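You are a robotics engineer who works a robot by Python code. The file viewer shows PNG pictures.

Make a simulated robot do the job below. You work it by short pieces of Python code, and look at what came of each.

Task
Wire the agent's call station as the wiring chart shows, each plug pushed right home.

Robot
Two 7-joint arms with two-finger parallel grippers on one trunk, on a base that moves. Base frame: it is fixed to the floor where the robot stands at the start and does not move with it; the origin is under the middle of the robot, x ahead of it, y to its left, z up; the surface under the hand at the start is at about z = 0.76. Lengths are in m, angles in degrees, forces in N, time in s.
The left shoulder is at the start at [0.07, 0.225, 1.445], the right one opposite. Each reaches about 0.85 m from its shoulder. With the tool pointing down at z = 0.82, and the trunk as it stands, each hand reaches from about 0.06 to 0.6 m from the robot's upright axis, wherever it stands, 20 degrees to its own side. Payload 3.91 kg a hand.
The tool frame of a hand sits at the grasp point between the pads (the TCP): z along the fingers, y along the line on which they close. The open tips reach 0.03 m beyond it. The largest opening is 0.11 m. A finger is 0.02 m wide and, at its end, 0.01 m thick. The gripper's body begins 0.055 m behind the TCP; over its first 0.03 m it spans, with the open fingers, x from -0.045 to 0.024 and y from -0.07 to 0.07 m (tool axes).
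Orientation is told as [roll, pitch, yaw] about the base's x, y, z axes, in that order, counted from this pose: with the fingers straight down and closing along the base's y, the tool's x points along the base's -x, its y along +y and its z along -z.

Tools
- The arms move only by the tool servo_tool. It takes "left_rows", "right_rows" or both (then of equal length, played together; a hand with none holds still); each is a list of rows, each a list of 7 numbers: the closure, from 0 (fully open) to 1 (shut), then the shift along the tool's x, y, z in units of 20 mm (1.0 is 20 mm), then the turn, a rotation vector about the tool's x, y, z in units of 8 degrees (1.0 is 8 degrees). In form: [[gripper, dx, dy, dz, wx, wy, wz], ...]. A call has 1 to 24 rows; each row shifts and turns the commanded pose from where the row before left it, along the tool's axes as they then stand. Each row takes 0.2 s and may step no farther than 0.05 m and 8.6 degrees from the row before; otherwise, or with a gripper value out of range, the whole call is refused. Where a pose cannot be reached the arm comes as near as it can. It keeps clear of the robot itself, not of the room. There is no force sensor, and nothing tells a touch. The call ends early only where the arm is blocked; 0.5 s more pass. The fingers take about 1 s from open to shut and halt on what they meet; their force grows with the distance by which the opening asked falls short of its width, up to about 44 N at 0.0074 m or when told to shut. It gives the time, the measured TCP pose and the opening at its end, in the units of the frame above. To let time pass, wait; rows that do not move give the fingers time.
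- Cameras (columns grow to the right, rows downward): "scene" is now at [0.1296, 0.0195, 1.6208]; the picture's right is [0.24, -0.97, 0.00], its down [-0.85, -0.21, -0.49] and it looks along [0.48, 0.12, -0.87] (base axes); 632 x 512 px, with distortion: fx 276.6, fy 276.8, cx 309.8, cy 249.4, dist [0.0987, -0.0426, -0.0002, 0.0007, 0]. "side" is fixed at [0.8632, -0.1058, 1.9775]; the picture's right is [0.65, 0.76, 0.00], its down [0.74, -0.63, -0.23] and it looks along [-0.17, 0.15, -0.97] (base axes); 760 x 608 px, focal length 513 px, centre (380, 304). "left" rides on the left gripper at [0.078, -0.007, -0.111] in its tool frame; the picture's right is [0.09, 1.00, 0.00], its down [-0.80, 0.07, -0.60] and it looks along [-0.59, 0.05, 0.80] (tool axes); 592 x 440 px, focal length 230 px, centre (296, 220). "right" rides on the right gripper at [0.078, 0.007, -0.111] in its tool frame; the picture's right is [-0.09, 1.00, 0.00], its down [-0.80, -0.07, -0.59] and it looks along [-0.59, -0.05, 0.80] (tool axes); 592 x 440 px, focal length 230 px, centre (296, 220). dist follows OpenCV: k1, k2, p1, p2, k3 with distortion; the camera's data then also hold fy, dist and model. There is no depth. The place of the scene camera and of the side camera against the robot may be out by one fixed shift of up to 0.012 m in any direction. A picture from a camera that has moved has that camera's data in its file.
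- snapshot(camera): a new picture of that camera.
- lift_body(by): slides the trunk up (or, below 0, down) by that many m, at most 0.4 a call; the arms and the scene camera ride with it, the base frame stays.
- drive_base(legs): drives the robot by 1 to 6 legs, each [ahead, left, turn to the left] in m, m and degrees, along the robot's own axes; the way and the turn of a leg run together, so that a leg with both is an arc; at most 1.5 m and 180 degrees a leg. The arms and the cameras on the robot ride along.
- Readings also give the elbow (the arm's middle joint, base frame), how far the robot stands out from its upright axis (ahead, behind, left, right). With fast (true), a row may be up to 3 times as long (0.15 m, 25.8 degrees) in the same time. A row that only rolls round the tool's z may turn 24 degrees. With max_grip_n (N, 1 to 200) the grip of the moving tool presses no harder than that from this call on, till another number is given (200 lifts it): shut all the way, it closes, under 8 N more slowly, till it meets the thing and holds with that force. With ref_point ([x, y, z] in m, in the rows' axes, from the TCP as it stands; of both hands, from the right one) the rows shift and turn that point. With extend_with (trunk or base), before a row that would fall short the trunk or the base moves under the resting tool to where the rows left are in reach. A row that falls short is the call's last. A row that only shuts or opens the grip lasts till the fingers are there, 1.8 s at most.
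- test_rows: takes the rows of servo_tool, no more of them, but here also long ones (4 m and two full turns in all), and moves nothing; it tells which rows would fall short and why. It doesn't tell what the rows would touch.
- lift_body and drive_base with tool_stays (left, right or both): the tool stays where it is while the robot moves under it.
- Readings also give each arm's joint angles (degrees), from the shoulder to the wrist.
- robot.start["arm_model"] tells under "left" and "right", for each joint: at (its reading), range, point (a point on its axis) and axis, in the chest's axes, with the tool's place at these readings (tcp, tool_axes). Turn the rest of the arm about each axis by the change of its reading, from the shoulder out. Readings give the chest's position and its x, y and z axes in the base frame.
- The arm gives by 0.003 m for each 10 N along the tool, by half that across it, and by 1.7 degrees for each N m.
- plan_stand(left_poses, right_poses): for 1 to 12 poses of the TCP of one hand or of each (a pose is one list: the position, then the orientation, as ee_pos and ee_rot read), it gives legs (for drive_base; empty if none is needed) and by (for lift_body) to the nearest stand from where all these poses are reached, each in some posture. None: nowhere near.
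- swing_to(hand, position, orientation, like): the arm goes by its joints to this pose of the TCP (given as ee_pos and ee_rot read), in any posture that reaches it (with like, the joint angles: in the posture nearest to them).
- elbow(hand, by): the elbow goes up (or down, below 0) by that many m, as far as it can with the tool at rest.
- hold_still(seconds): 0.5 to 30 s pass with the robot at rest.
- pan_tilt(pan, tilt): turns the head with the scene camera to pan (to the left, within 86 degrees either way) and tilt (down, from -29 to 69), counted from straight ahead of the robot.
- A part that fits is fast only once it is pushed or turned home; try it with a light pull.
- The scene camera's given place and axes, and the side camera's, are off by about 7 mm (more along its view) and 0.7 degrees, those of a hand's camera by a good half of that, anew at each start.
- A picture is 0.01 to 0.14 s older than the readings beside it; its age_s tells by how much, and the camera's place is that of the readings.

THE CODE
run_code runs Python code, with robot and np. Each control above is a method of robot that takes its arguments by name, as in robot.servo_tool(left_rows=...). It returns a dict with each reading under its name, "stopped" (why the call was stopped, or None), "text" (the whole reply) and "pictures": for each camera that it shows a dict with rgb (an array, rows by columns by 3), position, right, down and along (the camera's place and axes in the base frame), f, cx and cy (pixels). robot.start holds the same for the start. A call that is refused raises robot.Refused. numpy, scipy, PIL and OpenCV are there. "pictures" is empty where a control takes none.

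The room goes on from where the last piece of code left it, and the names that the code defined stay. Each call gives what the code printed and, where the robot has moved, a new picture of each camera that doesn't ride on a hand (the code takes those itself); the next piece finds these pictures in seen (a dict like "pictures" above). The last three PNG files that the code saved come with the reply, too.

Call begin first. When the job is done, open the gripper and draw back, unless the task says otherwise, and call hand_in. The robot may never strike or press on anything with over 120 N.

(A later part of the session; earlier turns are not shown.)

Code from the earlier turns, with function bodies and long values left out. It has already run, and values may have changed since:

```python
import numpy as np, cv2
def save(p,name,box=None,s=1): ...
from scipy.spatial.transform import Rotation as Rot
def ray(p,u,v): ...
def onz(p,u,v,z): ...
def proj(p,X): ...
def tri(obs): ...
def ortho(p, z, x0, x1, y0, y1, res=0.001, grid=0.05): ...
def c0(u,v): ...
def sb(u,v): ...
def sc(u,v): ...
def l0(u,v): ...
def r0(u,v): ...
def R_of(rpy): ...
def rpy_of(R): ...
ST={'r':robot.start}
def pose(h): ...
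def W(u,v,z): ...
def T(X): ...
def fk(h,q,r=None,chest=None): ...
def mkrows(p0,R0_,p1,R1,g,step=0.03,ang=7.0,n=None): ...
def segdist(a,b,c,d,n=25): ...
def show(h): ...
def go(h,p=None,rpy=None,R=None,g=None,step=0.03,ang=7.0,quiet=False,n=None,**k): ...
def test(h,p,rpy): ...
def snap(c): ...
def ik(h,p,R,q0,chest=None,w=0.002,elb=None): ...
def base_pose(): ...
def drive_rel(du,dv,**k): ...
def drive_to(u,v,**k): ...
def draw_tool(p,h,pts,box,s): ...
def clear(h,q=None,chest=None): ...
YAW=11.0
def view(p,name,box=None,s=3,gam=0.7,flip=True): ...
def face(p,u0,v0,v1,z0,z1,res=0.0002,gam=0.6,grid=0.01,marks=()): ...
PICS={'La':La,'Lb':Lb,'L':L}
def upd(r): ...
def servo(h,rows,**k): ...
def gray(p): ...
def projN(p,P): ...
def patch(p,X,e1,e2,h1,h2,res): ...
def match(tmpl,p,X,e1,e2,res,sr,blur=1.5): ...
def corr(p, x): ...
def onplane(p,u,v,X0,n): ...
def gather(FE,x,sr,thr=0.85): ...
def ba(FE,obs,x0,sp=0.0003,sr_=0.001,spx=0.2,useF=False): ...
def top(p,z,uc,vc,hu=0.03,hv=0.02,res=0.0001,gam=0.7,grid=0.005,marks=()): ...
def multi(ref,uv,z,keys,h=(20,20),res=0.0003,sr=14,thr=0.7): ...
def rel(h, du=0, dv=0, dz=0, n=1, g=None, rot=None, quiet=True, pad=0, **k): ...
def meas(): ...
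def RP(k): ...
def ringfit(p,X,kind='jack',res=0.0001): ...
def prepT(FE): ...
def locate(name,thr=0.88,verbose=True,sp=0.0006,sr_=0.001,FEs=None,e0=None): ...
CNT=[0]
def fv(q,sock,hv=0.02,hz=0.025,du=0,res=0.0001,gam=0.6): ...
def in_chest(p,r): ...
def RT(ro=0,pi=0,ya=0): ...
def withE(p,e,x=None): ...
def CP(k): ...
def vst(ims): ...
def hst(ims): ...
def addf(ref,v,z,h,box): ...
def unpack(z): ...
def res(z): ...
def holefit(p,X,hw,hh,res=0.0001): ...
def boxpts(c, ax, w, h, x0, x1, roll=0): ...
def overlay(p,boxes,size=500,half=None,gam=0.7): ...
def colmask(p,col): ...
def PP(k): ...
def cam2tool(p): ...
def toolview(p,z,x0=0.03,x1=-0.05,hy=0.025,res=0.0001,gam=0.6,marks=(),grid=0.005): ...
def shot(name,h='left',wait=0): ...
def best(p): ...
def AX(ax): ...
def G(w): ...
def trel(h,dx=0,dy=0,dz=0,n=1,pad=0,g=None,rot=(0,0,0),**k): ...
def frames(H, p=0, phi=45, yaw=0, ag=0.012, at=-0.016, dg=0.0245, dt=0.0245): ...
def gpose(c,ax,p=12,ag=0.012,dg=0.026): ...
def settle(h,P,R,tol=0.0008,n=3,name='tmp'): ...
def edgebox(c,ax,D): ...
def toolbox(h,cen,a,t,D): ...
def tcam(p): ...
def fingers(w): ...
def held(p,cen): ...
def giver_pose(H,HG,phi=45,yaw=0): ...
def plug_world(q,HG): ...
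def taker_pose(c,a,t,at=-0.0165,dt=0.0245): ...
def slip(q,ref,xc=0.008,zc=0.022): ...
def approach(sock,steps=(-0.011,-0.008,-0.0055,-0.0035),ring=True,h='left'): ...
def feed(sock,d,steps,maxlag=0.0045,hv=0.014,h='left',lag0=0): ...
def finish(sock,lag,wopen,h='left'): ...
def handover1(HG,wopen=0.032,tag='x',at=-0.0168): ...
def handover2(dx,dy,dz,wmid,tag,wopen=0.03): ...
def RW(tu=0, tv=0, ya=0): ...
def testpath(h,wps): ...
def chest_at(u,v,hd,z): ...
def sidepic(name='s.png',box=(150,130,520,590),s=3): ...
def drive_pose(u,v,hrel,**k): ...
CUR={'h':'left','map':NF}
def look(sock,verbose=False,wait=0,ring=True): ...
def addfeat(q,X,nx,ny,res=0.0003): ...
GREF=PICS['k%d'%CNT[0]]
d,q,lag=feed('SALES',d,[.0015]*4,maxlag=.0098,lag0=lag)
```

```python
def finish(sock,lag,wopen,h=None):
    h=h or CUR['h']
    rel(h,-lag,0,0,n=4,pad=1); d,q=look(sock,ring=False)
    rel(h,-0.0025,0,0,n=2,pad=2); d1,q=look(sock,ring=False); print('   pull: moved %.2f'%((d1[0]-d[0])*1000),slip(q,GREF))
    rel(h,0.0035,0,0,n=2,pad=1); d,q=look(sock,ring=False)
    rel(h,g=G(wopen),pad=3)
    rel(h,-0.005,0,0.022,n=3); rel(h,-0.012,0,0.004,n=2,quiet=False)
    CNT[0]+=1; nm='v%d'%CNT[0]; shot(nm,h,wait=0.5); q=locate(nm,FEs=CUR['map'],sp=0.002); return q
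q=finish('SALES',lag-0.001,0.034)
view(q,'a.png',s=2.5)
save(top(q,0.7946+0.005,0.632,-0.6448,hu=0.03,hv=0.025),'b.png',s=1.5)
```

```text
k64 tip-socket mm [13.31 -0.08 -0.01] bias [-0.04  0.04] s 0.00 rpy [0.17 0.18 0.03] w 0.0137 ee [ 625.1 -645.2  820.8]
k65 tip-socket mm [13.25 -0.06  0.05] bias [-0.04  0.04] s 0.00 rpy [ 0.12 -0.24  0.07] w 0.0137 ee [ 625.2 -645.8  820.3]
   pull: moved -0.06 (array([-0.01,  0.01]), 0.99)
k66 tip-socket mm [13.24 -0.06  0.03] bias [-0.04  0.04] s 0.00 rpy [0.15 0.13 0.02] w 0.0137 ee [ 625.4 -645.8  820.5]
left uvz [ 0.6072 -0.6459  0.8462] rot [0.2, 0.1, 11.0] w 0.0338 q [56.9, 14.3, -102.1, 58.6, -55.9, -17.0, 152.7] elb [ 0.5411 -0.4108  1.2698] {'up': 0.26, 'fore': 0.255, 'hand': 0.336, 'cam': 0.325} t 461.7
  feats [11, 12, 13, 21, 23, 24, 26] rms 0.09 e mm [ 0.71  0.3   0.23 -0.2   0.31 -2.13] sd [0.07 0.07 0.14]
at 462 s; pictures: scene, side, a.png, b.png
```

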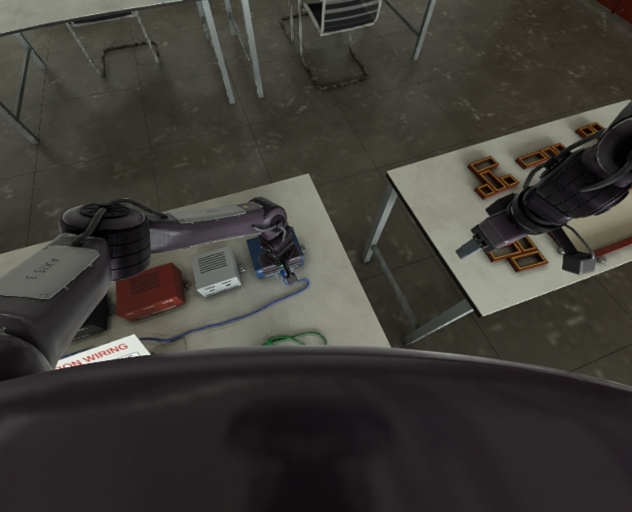

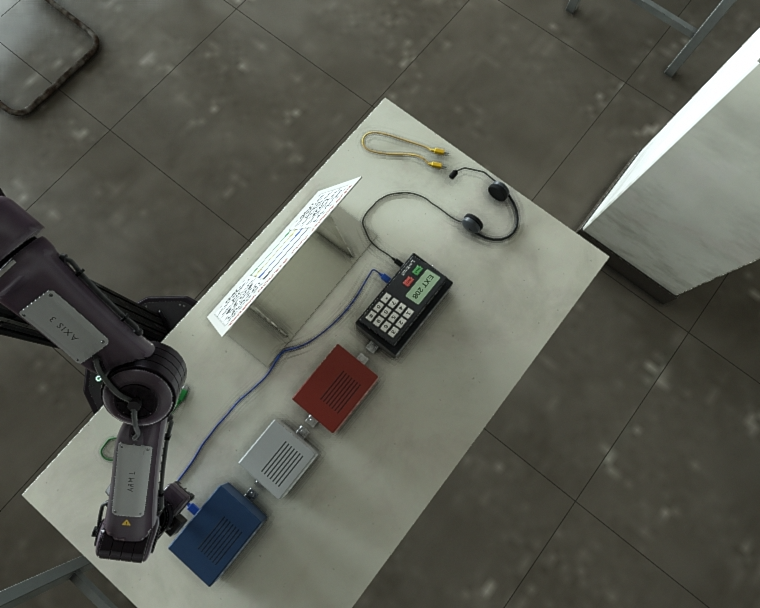

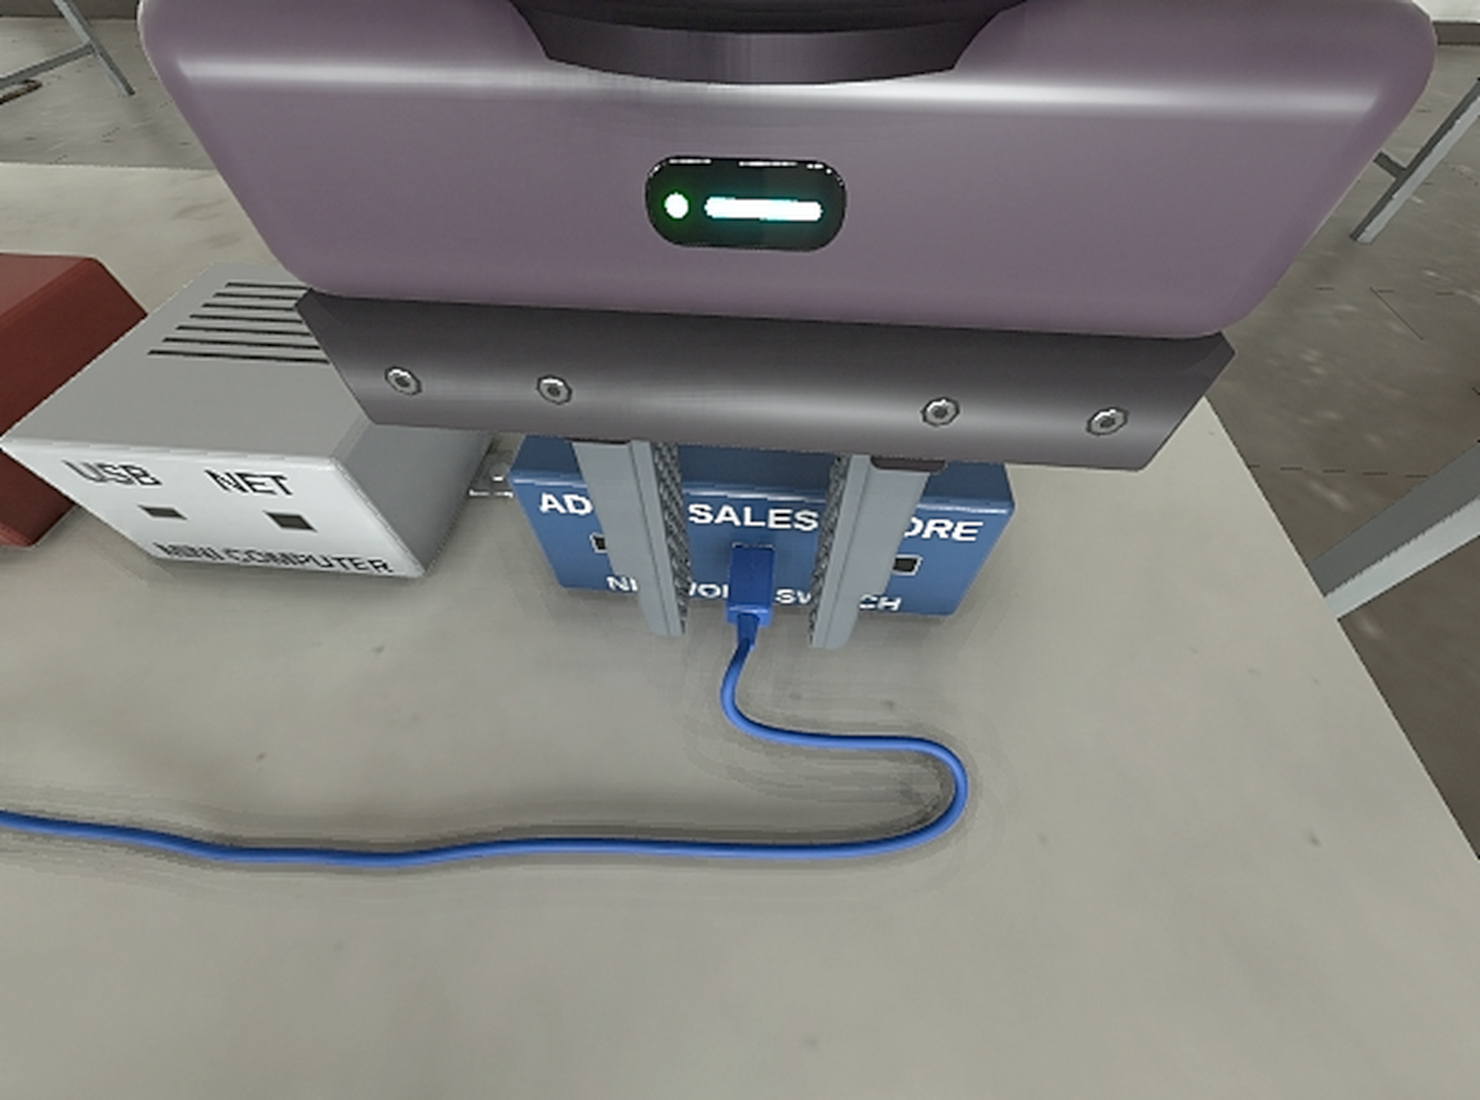

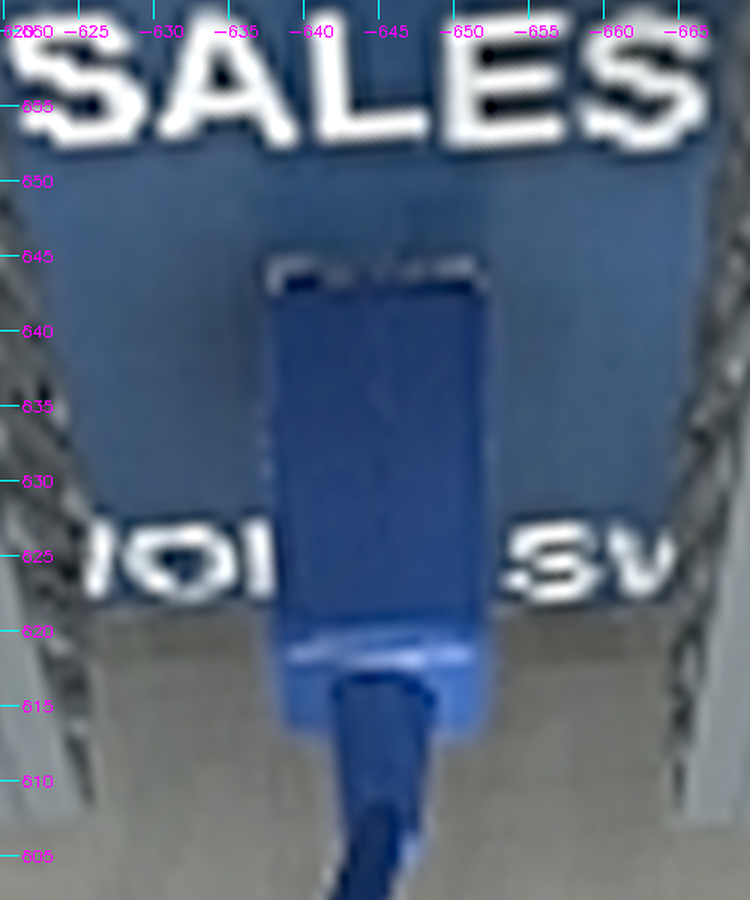

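```python
go('left',W(0.60,-0.64,0.93),R=RT(0,0,-5),step=0.03)
def bpt(a,l,z):
    b,hd=base_pose(); c,s=np.cos(hd),np.sin(hd); return np.array([b[0]+c*a-s*l,b[1]+s*a+c*l,z])
def hrel(): return np.degrees(base_pose()[1])-YAW
go('left',bpt(0.47,0.22,1.16),R=RT(0,-15,hrel()),step=0.035)
drive_pose(0.05,-0.45,0)
upd(robot.pan_tilt(pan=60,tilt=55))
show('right')
```

```text
left uvz [ 0.6004 -0.6393  0.9318] rot [-0.2, -0.1, 5.9] w 0.0338 q [65.4, 23.0, -100.5, 79.2, -65.3, -18.5, 159.1] elb [ 0.5682 -0.3753  1.3127] {'up': 0.298, 'fore': 0.291, 'hand': 0.328, 'cam': 0.304} t 463.2
left uvz [ 0.666  -0.5212  1.161 ] rot [0.0, -15.0, -9.2] w 0.0338 q [96.2, 56.4, -101.0, 116.8, -75.5, -12.7, 149.0] elb [ 0.5449 -0.2163  1.4537] {'up': 0.422, 'fore': 0.419, 'hand': 0.289, 'cam': 0.279} t 465.2
base uv [ 0.0487 -0.4505] -0.1
right uvz [ 0.4379 -0.7826  1.1467] rot [-3.3, -7.4, 35.1] w 0.0698 q [68.9, 80.9, -72.6, 124.3, -82.8, -10.3, 108.0] elb [ 0.1843 -0.9689  1.4213] {'up': 0.656, 'fore': 0.61, 'hand': 0.475, 'cam': 0.565} t 468.9
at 469 s; pictures: scene, side
```

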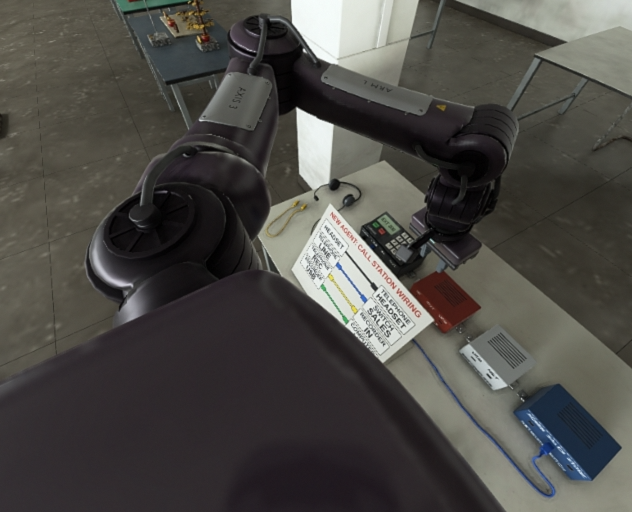

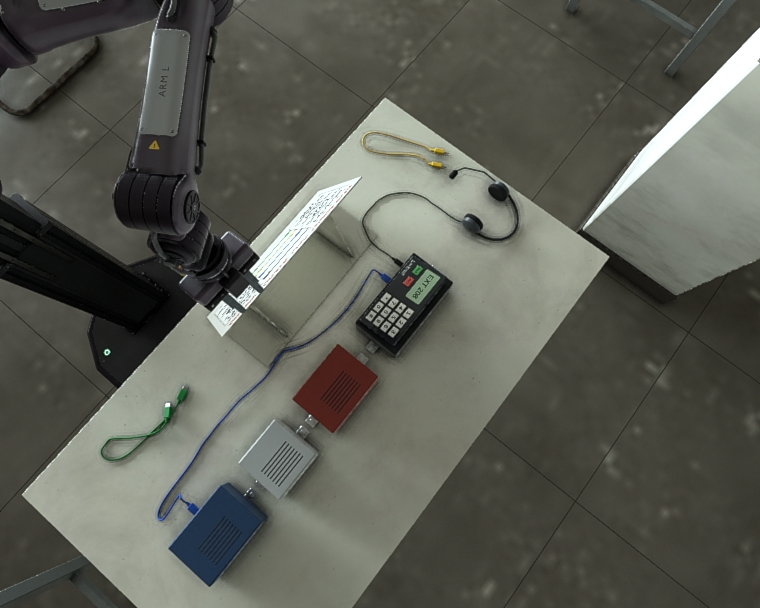

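```python
ps=seen['side']
for px in [(100,40),(98,60),(20,113),(0,100)]: print('chair',T(onz(ps,*px,0.01)).round(2))
for px in [(570,8),(668,70),(735,0),(590,240),(675,300)]: print('other',T(onz(ps,*px,0.0)).round(2))
qL=ST['r']['left_joint angles']; qR=ST['r']['right_joint angles']
qL0=[55,30,-95,70,-55,-18,140]; qR0=[55,30,-95,70,-55,-18,100]
def chk(b,hd,z,LP,RP_):
    ch=chest_at(b[0],b[1],hd,z)
    for h,PP,q in (('left',LP,qL0),('right',RP_,qR0)):
        for p,R in PP:
            q,e,a=ik(h,p,R,q,chest=ch); P,_=fk(h,q,chest=ch); print(b,hd,z,h,T(p).round(3),q.round(0),round(e,4),round(a,2),'elb',T(P[3]).round(2),clear(h,q,ch))
for b,hd,z in [((0.04,0.40),0,1.35),((0.05,0.35),10,1.35),((0.1,0.1),25,1.35),((0.15,0.12),30,1.40)]:
    chk(b,hd,z,[(W(0.515,0.37,0.7915),RT(0,0,25)),(W(0.48,0.56,0.86),RT(0,0,25))],[(W(0.53,0.338,0.7915),RT(0,0,25)),(W(0.53,0.338,0.7915),RT(0,0,-15))])
print()
for b,hd,z in [((0.22,-0.14),0,1.36),((0.22,-0.14),0,1.44),((0.27,-0.12),0,1.40)]:
    chk(b,hd,z,[(W(0.66,-0.08,0.95),RT()),(W(0.60,-0.08,0.822),RT()),(W(0.63,-0.08,0.822),RT())],[(W(0.62,-0.33,0.93),RT()),(W(0.60,-0.206,0.822),RT()),(W(0.63,-0.206,0.822),RT())])
```

```text
chair [-1.2   0.27  0.01]
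chair [-1.13  0.19  0.01]
chair [-1.21 -0.21  0.01]
chair [-1.32 -0.22  0.01]
other [0.35 1.73 0.  ]
other [0.87 1.73 0.  ]
other [0.92 2.24 0.  ]
other [1.04 0.84 0.  ]
other [ 1.44  0.84 -0.  ]
(0.04, 0.4) 0 1.35 left [0.515 0.37  0.792] [ 55.  -6. -90.  37. -63. -23. 153.] 0.0 0.0 elb [0.35 0.57 1.18] {'up': 0.517, 'fore': 0.297, 'hand': 0.292, 'cam': 0.267}
(0.04, 0.4) 0 1.35 left [0.48 0.56 0.86] [ 56.  36. -86.  85. -71. -25. 159.] 0.0 0.0 elb [0.32 0.78 1.21] {'up': 0.711, 'fore': 0.491, 'hand': 0.473, 'cam': 0.435}
(0.04, 0.4) 0 1.35 right [0.53  0.338 0.792] [ 57.   9. -95.  50. -62. -18. 103.] 0.0 0.0 elb [0.36 0.15 1.19] {'up': 0.213, 'fore': 0.167, 'hand': 0.226, 'cam': 0.236}
(0.04, 0.4) 0 1.35 right [0.53  0.338 0.792] [ 52.  10. -83.  49. -64. -27. 136.] 0.0 0.0 elb [0.35 0.14 1.17] {'up': 0.208, 'fore': 0.157, 'hand': 0.217, 'cam': 0.291}
(0.05, 0.35) 10 1.35 left [0.515 0.37  0.792] [ 55. -11. -93.  34. -62. -22. 145.] 0.0 0.01 elb [0.33 0.55 1.18] {'up': 0.502, 'fore': 0.297, 'hand': 0.292, 'cam': 0.267}
(0.05, 0.35) 10 1.35 left [0.48 0.56 0.86] [ 59.  30. -88.  79. -71. -23. 150.] 0.0 0.0 elb [0.29 0.75 1.21] {'up': 0.695, 'fore': 0.493, 'hand': 0.474, 'cam': 0.435}
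(0.05, 0.35) 10 1.35 right [0.53  0.338 0.792] [ 55.  17. -92.  61. -62. -22. 113.] 0.0 0.0 elb [0.41 0.11 1.18] {'up': 0.179, 'fore': 0.142, 'hand': 0.227, 'cam': 0.236}
(0.05, 0.35) 10 1.35 right [0.53  0.338 0.792] [ 50.  18. -81.  60. -64. -29. 147.] 0.0 0.0 elb [0.39 0.11 1.16] {'up': 0.17, 'fore': 0.131, 'hand': 0.22, 'cam': 0.291}
(0.1, 0.1) 25 1.35 left [0.515 0.37  0.792] [ 59.  10. -99.  52. -60. -15. 130.] 0.0 0.0 elb [0.29 0.47 1.2 ] {'up': 0.457, 'fore': 0.291, 'hand': 0.287, 'cam': 0.267}
(0.1, 0.1) 25 1.35 left [0.48 0.56 0.86] [ 68.  34. -97.  61. -64.  -6. 117.] 0.0 0.0 elb [0.22 0.57 1.25] {'up': 0.564, 'fore': 0.478, 'hand': 0.465, 'cam': 0.435}
(0.1, 0.1) 25 1.35 right [0.53  0.338 0.792] [ 53. -11. -83.  27. -61. -26. 119.] 0.0 0.01 elb [0.44 0.09 1.18] {'up': 0.16, 'fore': 0.128, 'hand': 0.228, 'cam': 0.236}
(0.1, 0.1) 25 1.35 right [0.53  0.338 0.792] [ 50.  -9. -72.  28. -60. -37. 151.] 0.0 0.0 elb [0.44 0.08 1.17] {'up': 0.15, 'fore': 0.114, 'hand': 0.218, 'cam': 0.291}
(0.15, 0.12) 30 1.4 left [0.515 0.37  0.792] [  53.    5. -103.   50.  -54.  -18.  128.] 0.0 0.0 elb [0.3  0.47 1.22] {'up': 0.462, 'fore': 0.295, 'hand': 0.29, 'cam': 0.267}
(0.15, 0.12) 30 1.4 left [0.48 0.56 0.86] [  63.   30. -101.   62.  -58.   -9.  117.] 0.0 0.0 elb [0.24 0.58 1.28] {'up': 0.58, 'fore': 0.482, 'hand': 0.467, 'cam': 0.435}
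(0.15, 0.12) 30 1.4 right [0.53  0.338 0.792] [ 46.   1. -86.  43. -56. -30. 126.] 0.0 0.0 elb [0.5  0.08 1.19] {'up': 0.165, 'fore': 0.134, 'hand': 0.231, 'cam': 0.236}
(0.15, 0.12) 30 1.4 right [0.53  0.338 0.792] [ 40.   1. -73.  44. -55. -41. 156.] 0.0 0.0 elb [0.49 0.07 1.17] {'up': 0.147, 'fore': 0.114, 'hand': 0.22, 'cam': 0.291}

(0.22, -0.14) 0 1.36 left [ 0.66 -0.08  0.95] [ 70.  23. -92.  89. -80. -18. 155.] 0.0 0.0 elb [0.56 0.18 1.26] {'up': 0.258, 'fore': 0.242, 'hand': 0.172, 'cam': 0.087}
(0.22, -0.14) 0 1.36 left [ 0.6   -0.08   0.822] [  58.   21. -101.   83.  -63.  -27.  148.] 0.0 0.0 elb [0.53 0.17 1.21] {'up': 0.196, 'fore': 0.138, 'hand': 0.128, 'cam': 0.087}
(0.22, -0.14) 0 1.36 left [ 0.63  -0.08   0.822] [  59.   19. -101.   77.  -62.  -23.  145.] 0.0 0.0 elb [0.54 0.16 1.21] {'up': 0.197, 'fore': 0.154, 'hand': 0.155, 'cam': 0.098}
(0.22, -0.14) 0 1.36 right [ 0.62 -0.33  0.93] [ 63.  47. -88. 104. -76. -22. 144.] 0.0 0.0 elb [ 0.48 -0.57  1.26] {'up': 0.328, 'fore': 0.219, 'hand': 0.134, 'cam': 0.042}
(0.22, -0.14) 0 1.36 right [ 0.6   -0.206  0.822] [ 53.  23. -95.  83. -65. -31. 145.] 0.0 0.0 elb [ 0.52 -0.46  1.19] {'up': 0.213, 'fore': 0.131, 'hand': 0.13, 'cam': 0.087}
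(0.22, -0.14) 0 1.36 right [ 0.63  -0.206  0.822] [ 55.  21. -94.  77. -65. -28. 141.] 0.0 0.0 elb [ 0.52 -0.45  1.19] {'up': 0.21, 'fore': 0.146, 'hand': 0.157, 'cam': 0.098}
(0.22, -0.14) 0 1.44 left [ 0.66 -0.08  0.95] [ 63.  20. -95.  78. -70. -22. 146.] 0.0 0.0 elb [0.55 0.17 1.31] {'up': 0.292, 'fore': 0.258, 'hand': 0.172, 'cam': 0.087}
(0.22, -0.14) 0 1.44 left [ 0.6   -0.08   0.822] [  51.   15. -104.   67.  -51.  -25.  138.] 0.0 0.0 elb [0.51 0.14 1.25] {'up': 0.228, 'fore': 0.137, 'hand': 0.124, 'cam': 0.087}
(0.22, -0.14) 0 1.44 left [ 0.63  -0.08   0.822] [  52.   12. -104.   60.  -52.  -21.  135.] 0.0 0.0 elb [0.52 0.13 1.25] {'up': 0.229, 'fore': 0.157, 'hand': 0.151, 'cam': 0.098}
(0.22, -0.14) 0 1.44 right [ 0.62 -0.33  0.93] [ 54.  43. -90.  92. -65. -26. 133.] 0.0 0.0 elb [ 0.48 -0.56  1.3 ] {'up': 0.359, 'fore': 0.219, 'hand': 0.134, 'cam': 0.042}
(0.22, -0.14) 0 1.44 right [ 0.6   -0.206  0.822] [ 45.  17. -95.  66. -53. -30. 131.] 0.0 0.0 elb [ 0.5  -0.44  1.23] {'up': 0.233, 'fore': 0.132, 'hand': 0.125, 'cam': 0.087}
(0.22, -0.14) 0 1.44 right [ 0.63  -0.206  0.822] [ 47.  14. -94.  59. -54. -27. 128.] 0.0 0.0 elb [ 0.51 -0.42  1.24] {'up': 0.23, 'fore': 0.15, 'hand': 0.152, 'cam': 0.098}
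(0.27, -0.12) 0 1.4 left [ 0.66 -0.08  0.95] [ 64.  21. -94.  92. -77. -24. 159.] 0.0 0.0 elb [0.6  0.19 1.28] {'up': 0.284, 'fore': 0.261, 'hand': 0.174, 'cam': 0.087}
(0.27, -0.12) 0 1.4 left [ 0.6   -0.08   0.822] [  53.   18. -106.   82.  -57.  -31.  150.] 0.0 0.0 elb [0.57 0.18 1.22] {'up': 0.22, 'fore': 0.147, 'hand': 0.132, 'cam': 0.087}
(0.27, -0.12) 0 1.4 left [ 0.63  -0.08   0.822] [  54.   16. -105.   77.  -57.  -28.  147.] 0.0 0.0 elb [0.57 0.17 1.22] {'up': 0.224, 'fore': 0.168, 'hand': 0.159, 'cam': 0.098}
(0.27, -0.12) 0 1.4 right [ 0.62 -0.33  0.93] [ 56.  53. -91. 109. -68. -28. 140.] 0.0 0.0 elb [ 0.5  -0.58  1.29] {'up': 0.348, 'fore': 0.221, 'hand': 0.136, 'cam': 0.042}
(0.27, -0.12) 0 1.4 right [ 0.6   -0.206  0.822] [ 46.  27. -97.  86. -58. -36. 141.] 0.0 0.0 elb [ 0.54 -0.47  1.21] {'up': 0.232, 'fore': 0.14, 'hand': 0.133, 'cam': 0.087}
(0.27, -0.12) 0 1.4 right [ 0.63  -0.206  0.822] [ 48.  25. -96.  81. -58. -33. 138.] 0.0 0.0 elb [ 0.55 -0.46  1.21] {'up': 0.231, 'fore': 0.158, 'hand': 0.16, 'cam': 0.098}
at 469 s; pictures: none, as the robot has not moved
```

```python
go('right',bpt(0.47,-0.16,1.17),R=RT(0,-15,hrel()+15),g=G(0.026),step=0.035)
drive_pose(0.02,-0.05,0)
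drive_pose(0.02,0.37,3)
upd(robot.pan_tilt(pan=0,tilt=62))
show('left');show('right')
```

```text
right uvz [ 0.5195 -0.6126  1.1684] rot [-0.1, -14.8, 25.9] w 0.0259 q [95.7, 48.5, -99.5, 116.0, -74.4, -10.8, 141.5] elb [ 0.3319 -0.8895  1.4603] {'up': 0.658, 'fore': 0.507, 'hand': 0.32, 'cam': 0.405} t 471.2
base uv [ 0.0222 -0.0495] -0.4
base uv [0.0207 0.3736] 2.7
left uvz [0.4796 0.6185 1.159 ] rot [-0.1, -15.0, 13.6] w 0.0338 q [94.5, 56.4, -100.1, 116.5, -75.3, -13.7, 148.7] elb [0.2491 0.8513 1.4527] {'up': 0.772, 'fore': 0.658, 'hand': 0.534, 'cam': 0.576} t 478.9
right uvz [0.4964 0.2393 1.1693] rot [-0.1, -14.8, 28.8] w 0.0259 q [95.7, 48.5, -99.4, 116.2, -74.5, -10.8, 141.6] elb [ 0.324  -0.0452  1.4609] {'up': 0.465, 'fore': 0.419, 'hand': 0.199, 'cam': 0.282} t 478.9
at 479 s; pictures: scene, side
```

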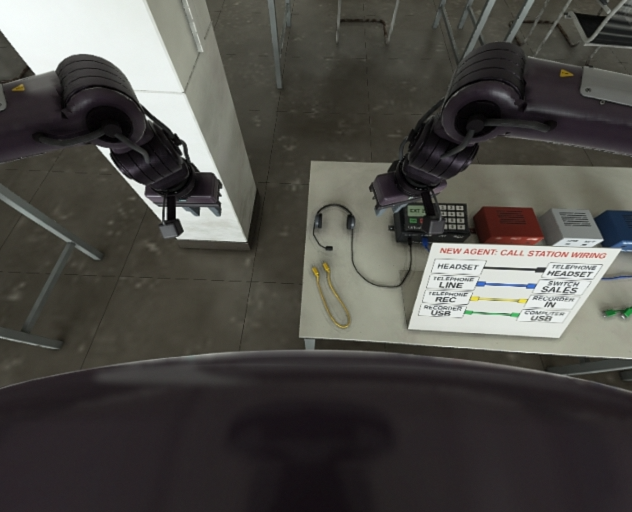

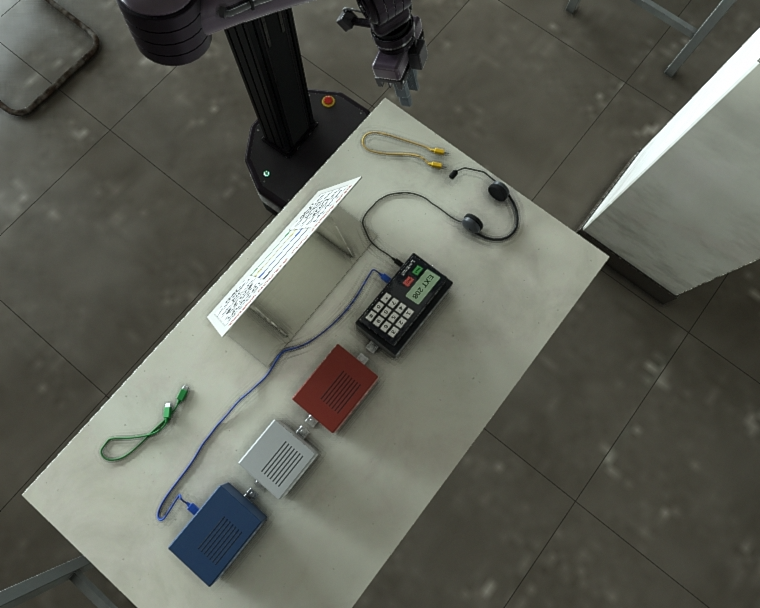

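```python
go('right',W(0.50,0.12,1.22),R=RT(0,-15,10),step=0.035)
upd(robot.lift_body(by=-0.09)); print(ST['r']['chest position']); show('right')
go('left',W(0.515,0.42,0.95),R=RT(0,0,20),g=G(0.026),step=0.035)
go('left',W(0.512,0.370,0.845),R=RT(0,0,22),step=0.02)
q=shot('y1','left',wait=0.5)
view(q,'a.png',s=2.5)
save(top(q,0.770,0.525,0.355,hu=0.05,hv=0.04),'b.png',s=1.2)
```

```text
right uvz [0.4974 0.1162 1.2181] rot [0.4, -15.1, 21.0] w 0.0259 q [110.9, 68.0, -105.0, 118.5, -79.0, -1.2, 132.9] elb [ 0.2384 -0.1112  1.4711] {'up': 0.512, 'fore': 0.453, 'hand': 0.193, 'cam': 0.307} t 480.1
[-0.0466, 0.3729, 1.3449]
right uvz [0.4977 0.1173 1.1301] rot [0.1, -15.0, 21.0] w 0.0259 q [110.6, 68.0, -105.5, 118.6, -78.3, -1.9, 133.0] elb [ 0.2366 -0.1089  1.3877] {'up': 0.44, 'fore': 0.365, 'hand': 0.104, 'cam': 0.227} t 481.8
left uvz [0.5147 0.4197 0.9487] rot [0.2, 0.4, 31.0] w 0.0258 q [80.6, 11.2, -102.4, 74.1, -73.9, -4.8, 170.6] elb [0.3696 0.6586 1.2963] {'up': 0.627, 'fore': 0.372, 'hand': 0.319, 'cam': 0.298} t 483.7
left uvz [0.5129 0.3669 0.8444] rot [-0.2, -0.2, 33.1] w 0.0258 q [66.4, -3.1, -101.9, 49.5, -66.2, -11.5, 162.1] elb [0.3517 0.5818 1.226 ] {'up': 0.536, 'fore': 0.289, 'hand': 0.274, 'cam': 0.25} t 485.9
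at 486 s; pictures: scene, side, a.png, b.png
```

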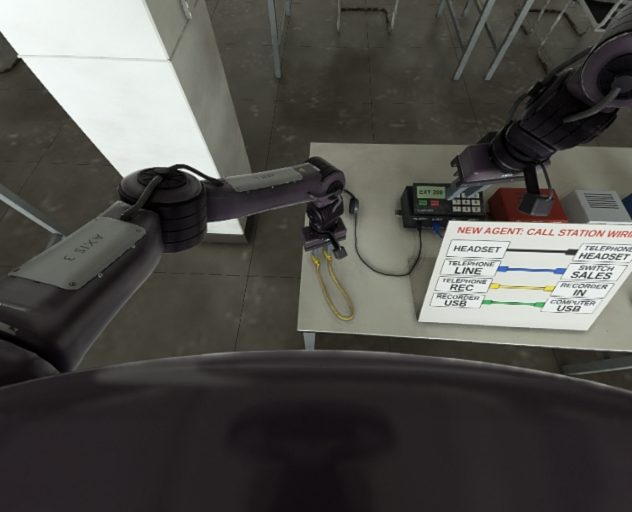

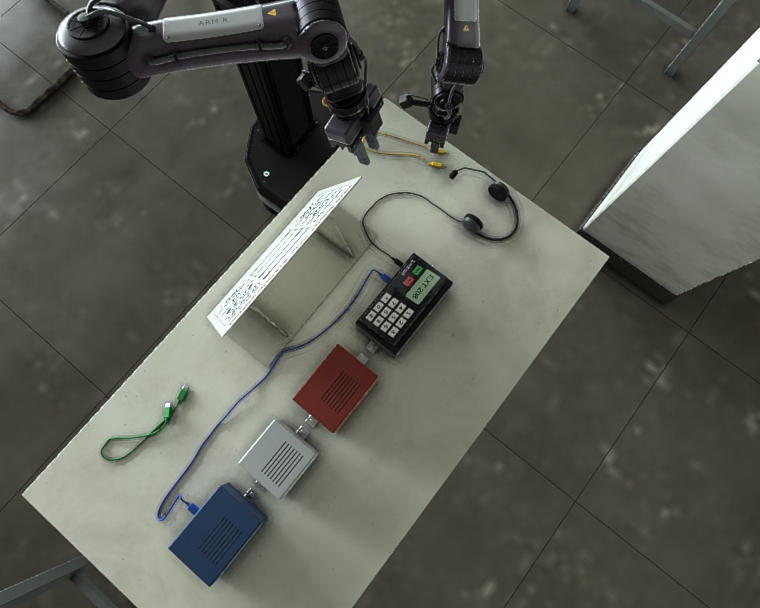

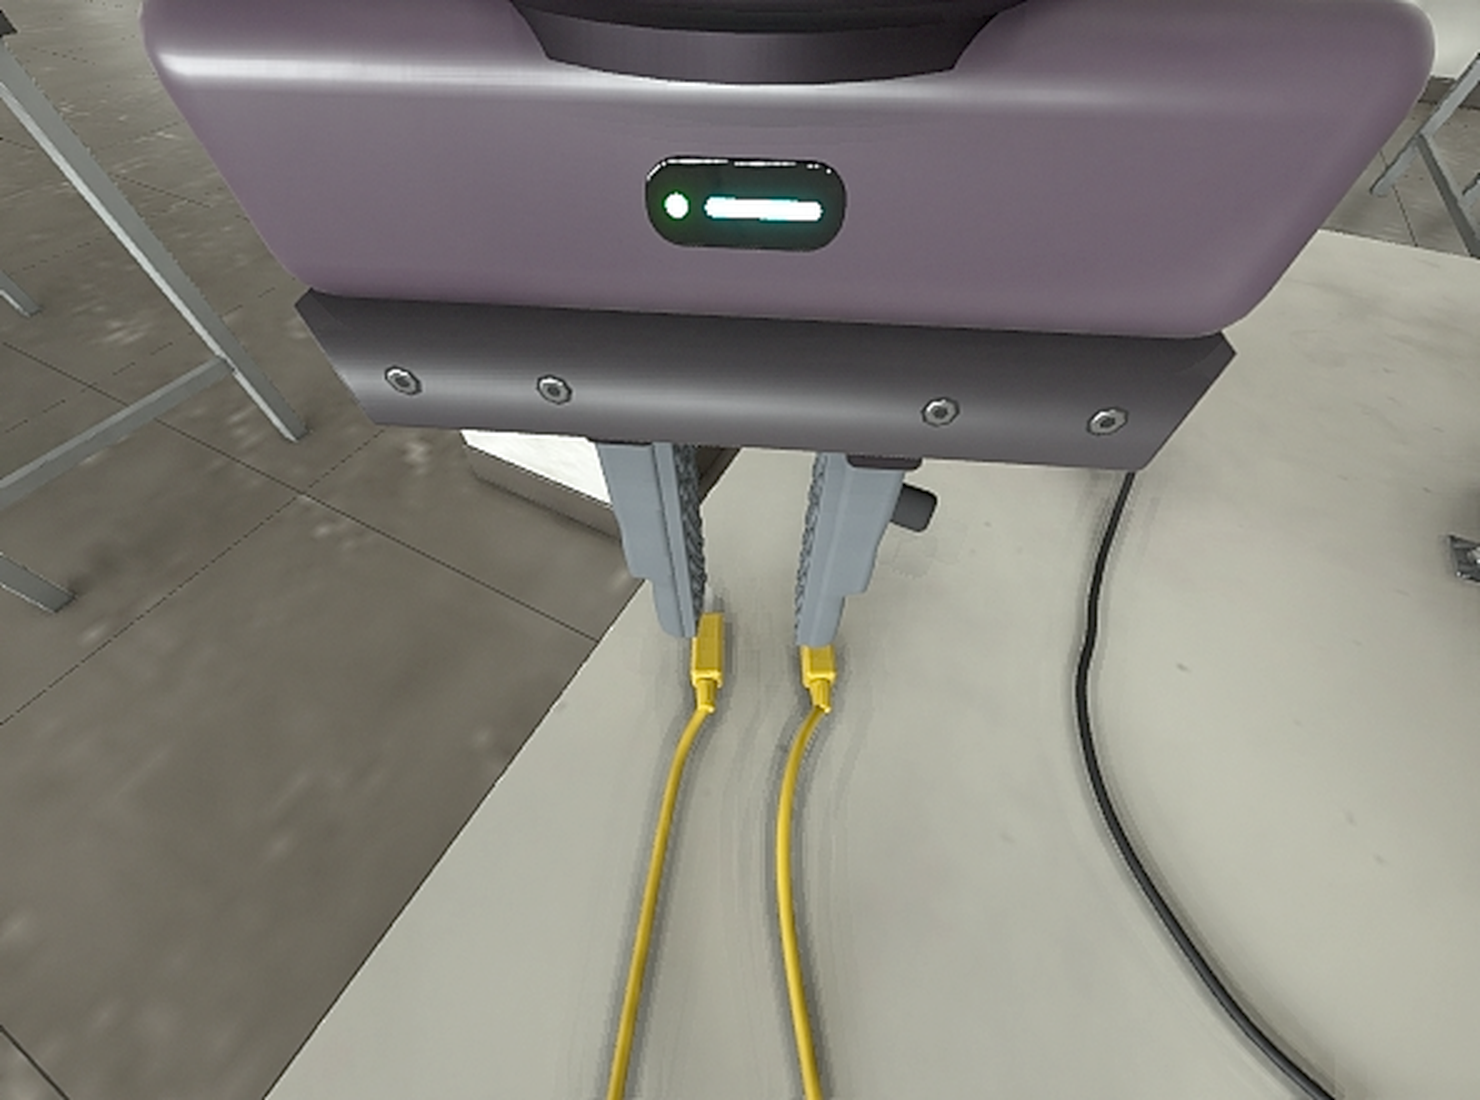

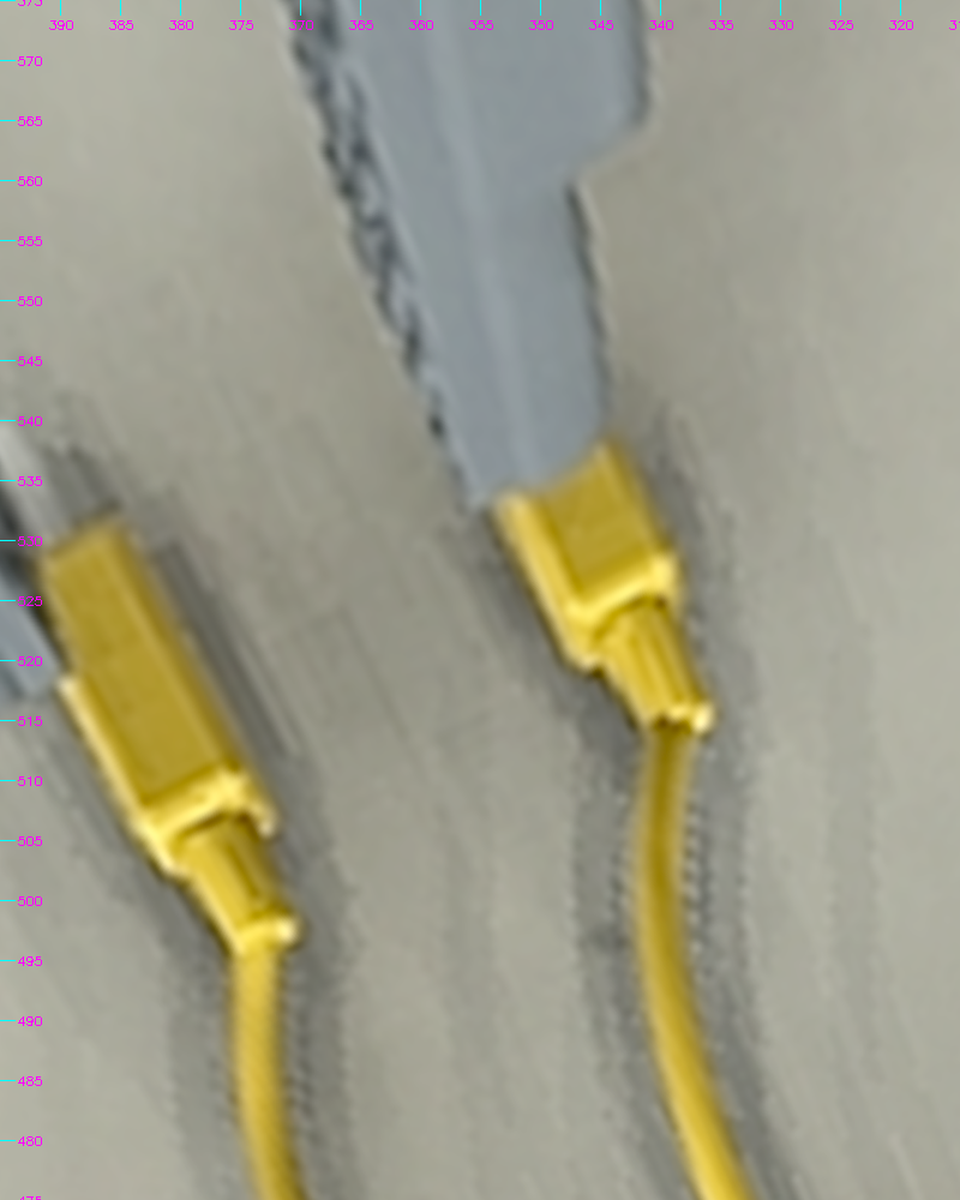

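```python
a,s=AX(23); cF=W(0.5305,0.3882,0.765)
Pg=cF-0.0155*a+0.0006*s; Pg[2]=0.812
go('left',Pg,R=RT(0,0,23),step=0.01)
q=settle('left',Pg,RT(0,0,23),n=2,name='y2')
P,R=best(q); zt=P[2]-0.770
save(hst([toolview(q,zt,hy=0.022),toolview(q,zt+0.005,hy=0.022)]),'b.png',s=1.4); print(zt)
```

```text
left uvz [0.517  0.3843 0.8126] rot [-0.2, -0.1, 33.6] w 0.0258 q [62.0, -3.4, -100.6, 42.6, -62.9, -12.8, 155.5] elb [0.3413 0.5783 1.2062] {'up': 0.531, 'fore': 0.303, 'hand': 0.296, 'cam': 0.275} t 487.7
  settle err mm [-1.5 -1.7  0.1] deg [0.05 0.23 0.32]
  settle err mm [ 0.7  0.2 -0.8] deg [0.11 0.34 0.4 ]
0.04275293471971975
at 488 s; pictures: scene, side, b.png
```

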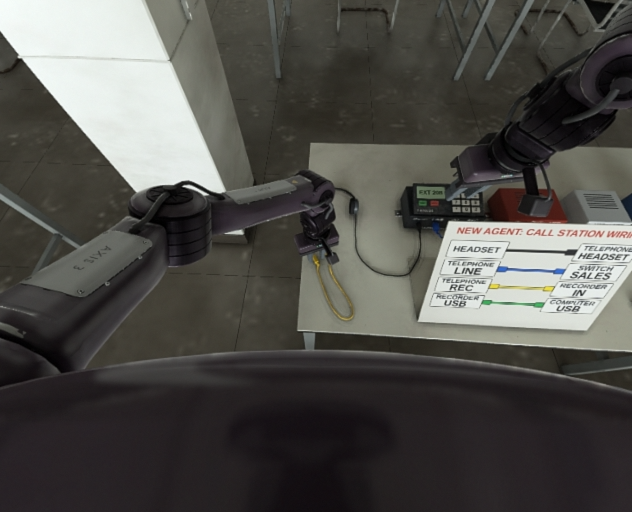

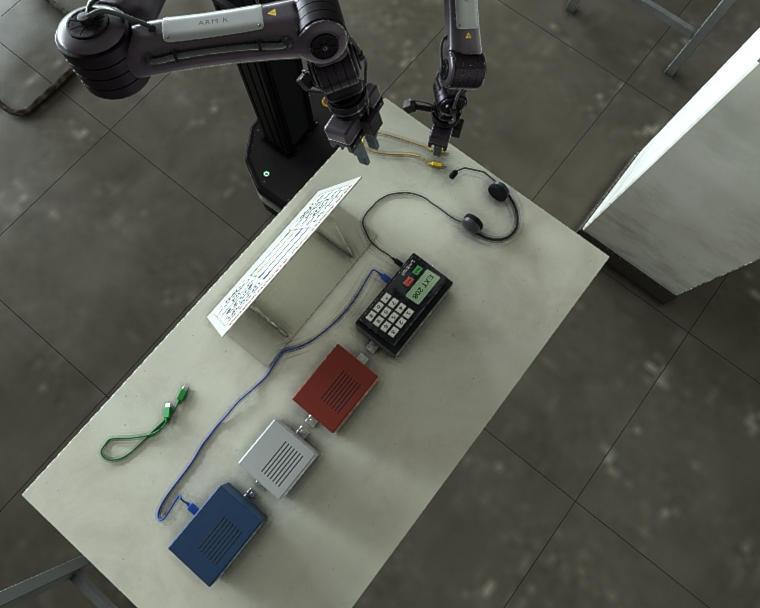

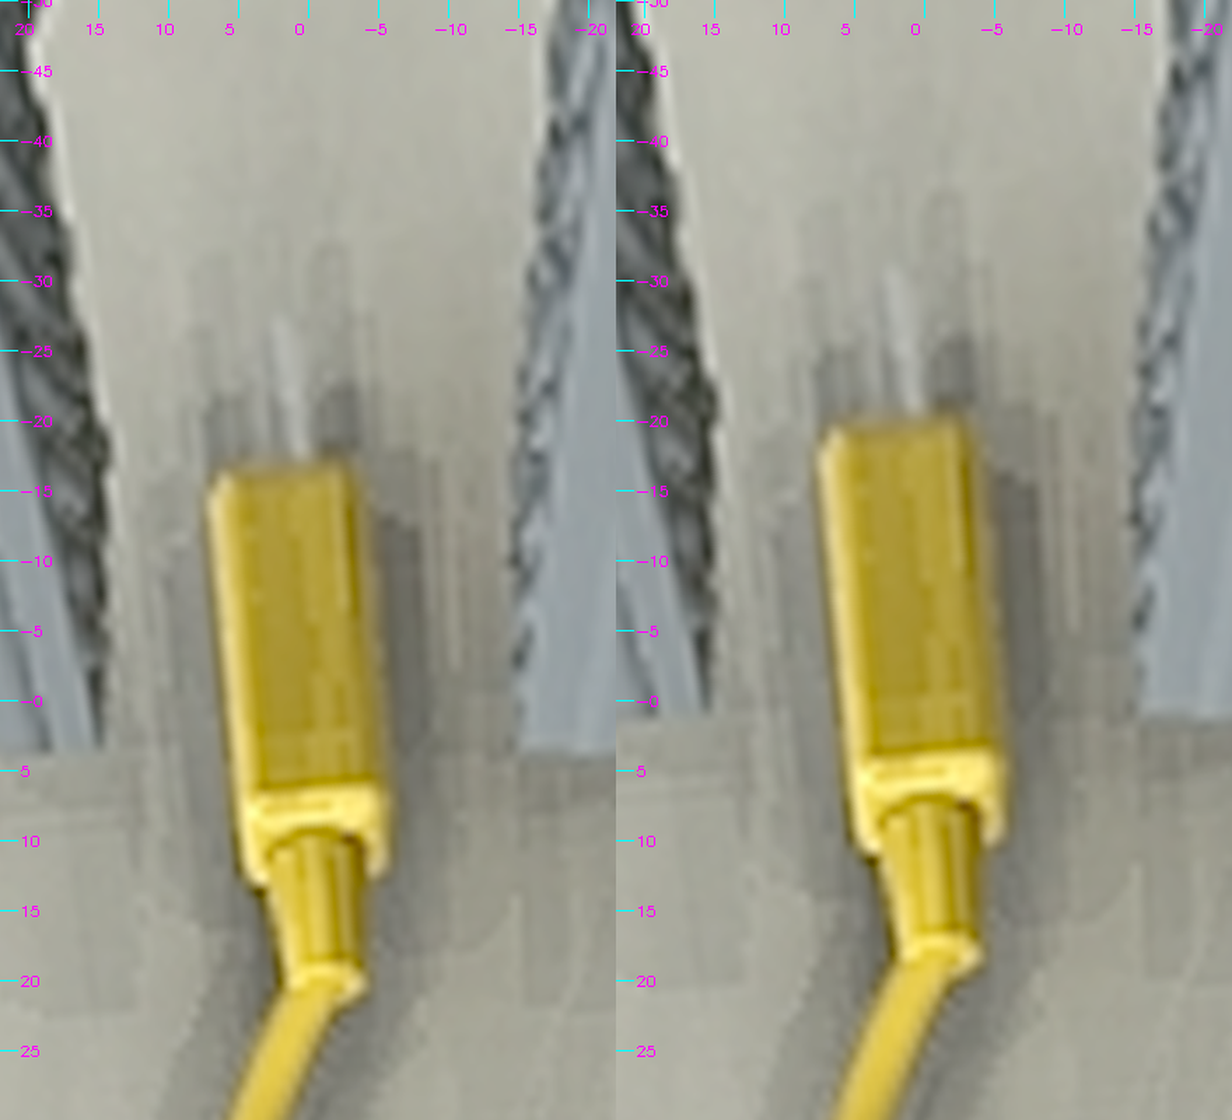

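```python
P,R=best(q); a,s=AX(28)
d=0.0007*s+0.0005*a
rel('left',T(d)[0],T(d)[1],0,n=2,rot=(0.1,0.3,5.4),pad=1)
q=shot('y3','left'); P,R=best(q); print(T(P))
rel('left',0,0,0.7918-P[2],n=5,pad=1,quiet=False)
q=shot('y4','left'); P,R=best(q); print(T(P),rpy_of(Rot.from_euler('z',-YAW,degrees=True).as_matrix()@R))
zt=P[2]-0.770
save(hst([toolview(q,zt,hy=0.022),toolview(q,zt+0.005,hy=0.022)]),'b.png',s=1.4); print(zt)
```

```text
[0.5135 0.3835 0.8124]
left uvz [0.5131 0.3836 0.7917] rot [0.3, -0.2, 39.1] w 0.0258 q [59.0, -6.5, -100.0, 35.7, -61.2, -13.4, 157.1] elb [0.334  0.5596 1.1952] {'up': 0.515, 'fore': 0.297, 'hand': 0.294, 'cam': 0.274} t 490.1
[0.5142 0.3837 0.7913] [ 0.3317 -0.2932 28.0794]
0.021308722990713846
at 490 s; pictures: scene, side, b.png
```

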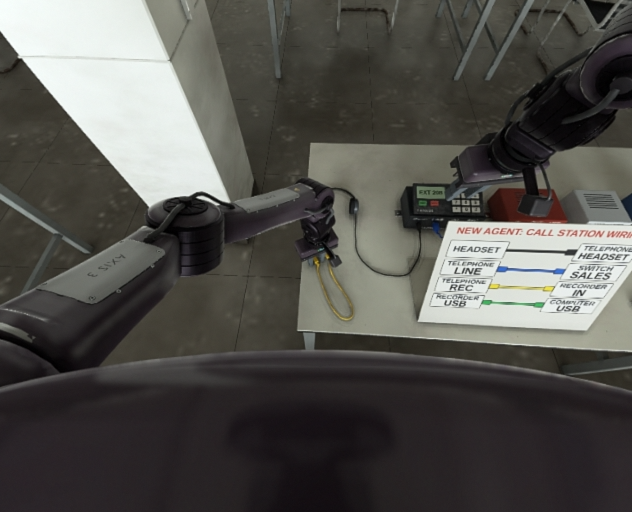

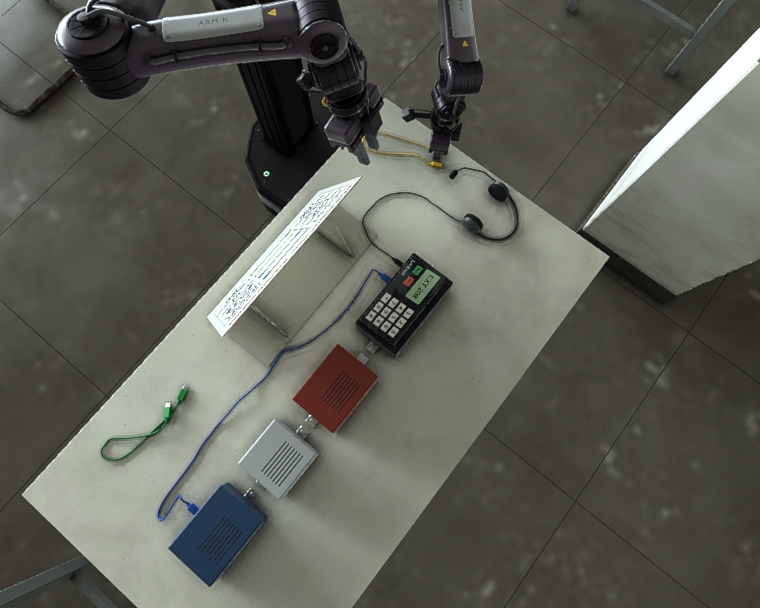

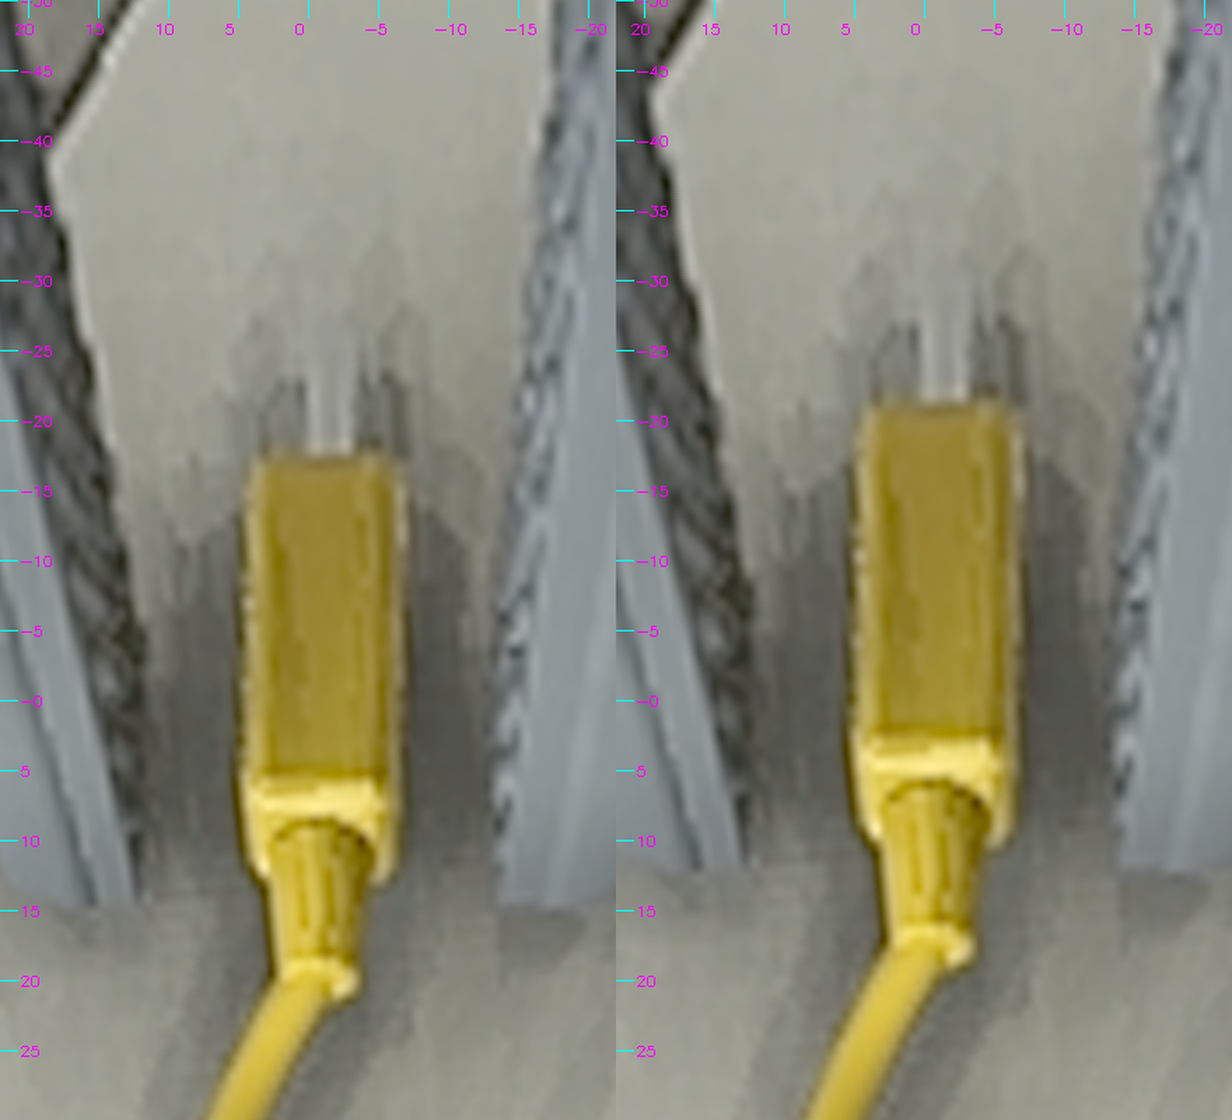

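```python
trel('left',-0.001,-0.0003,0,n=1,g=G(0.016),pad=2)
trel('left',g=1.0,pad=2); show('left')
q5=shot('y5','left'); P5,R5=best(q5); print(T(P5))
rel('left',0,0,0.03,n=4,pad=1)
q6=shot('y6','left',wait=0.5)
zt=P5[2]-0.770
save(hst([toolview(q5,zt,hy=0.018),toolview(q6,zt,hy=0.018),toolview(q6,zt+0.005,hy=0.018)]),'b.png',s=1.4); print(zt, slip(q6,q5))
view(q6,'a.png',s=2)
```

```text
left uvz [0.515  0.3832 0.791 ] rot [0.6, -0.3, 39.1] w 0.0096 q [59.0, -7.3, -100.0, 34.3, -61.3, -13.0, 156.5] elb [0.3331 0.5583 1.1945] {'up': 0.511, 'fore': 0.295, 'hand': 0.293, 'cam': 0.272} t 492.0
[0.5149 0.3832 0.7906]
0.020643258105462747 (array([0.03, 0.13]), 0.98)
at 494 s; pictures: scene, side, b.png, a.png
```

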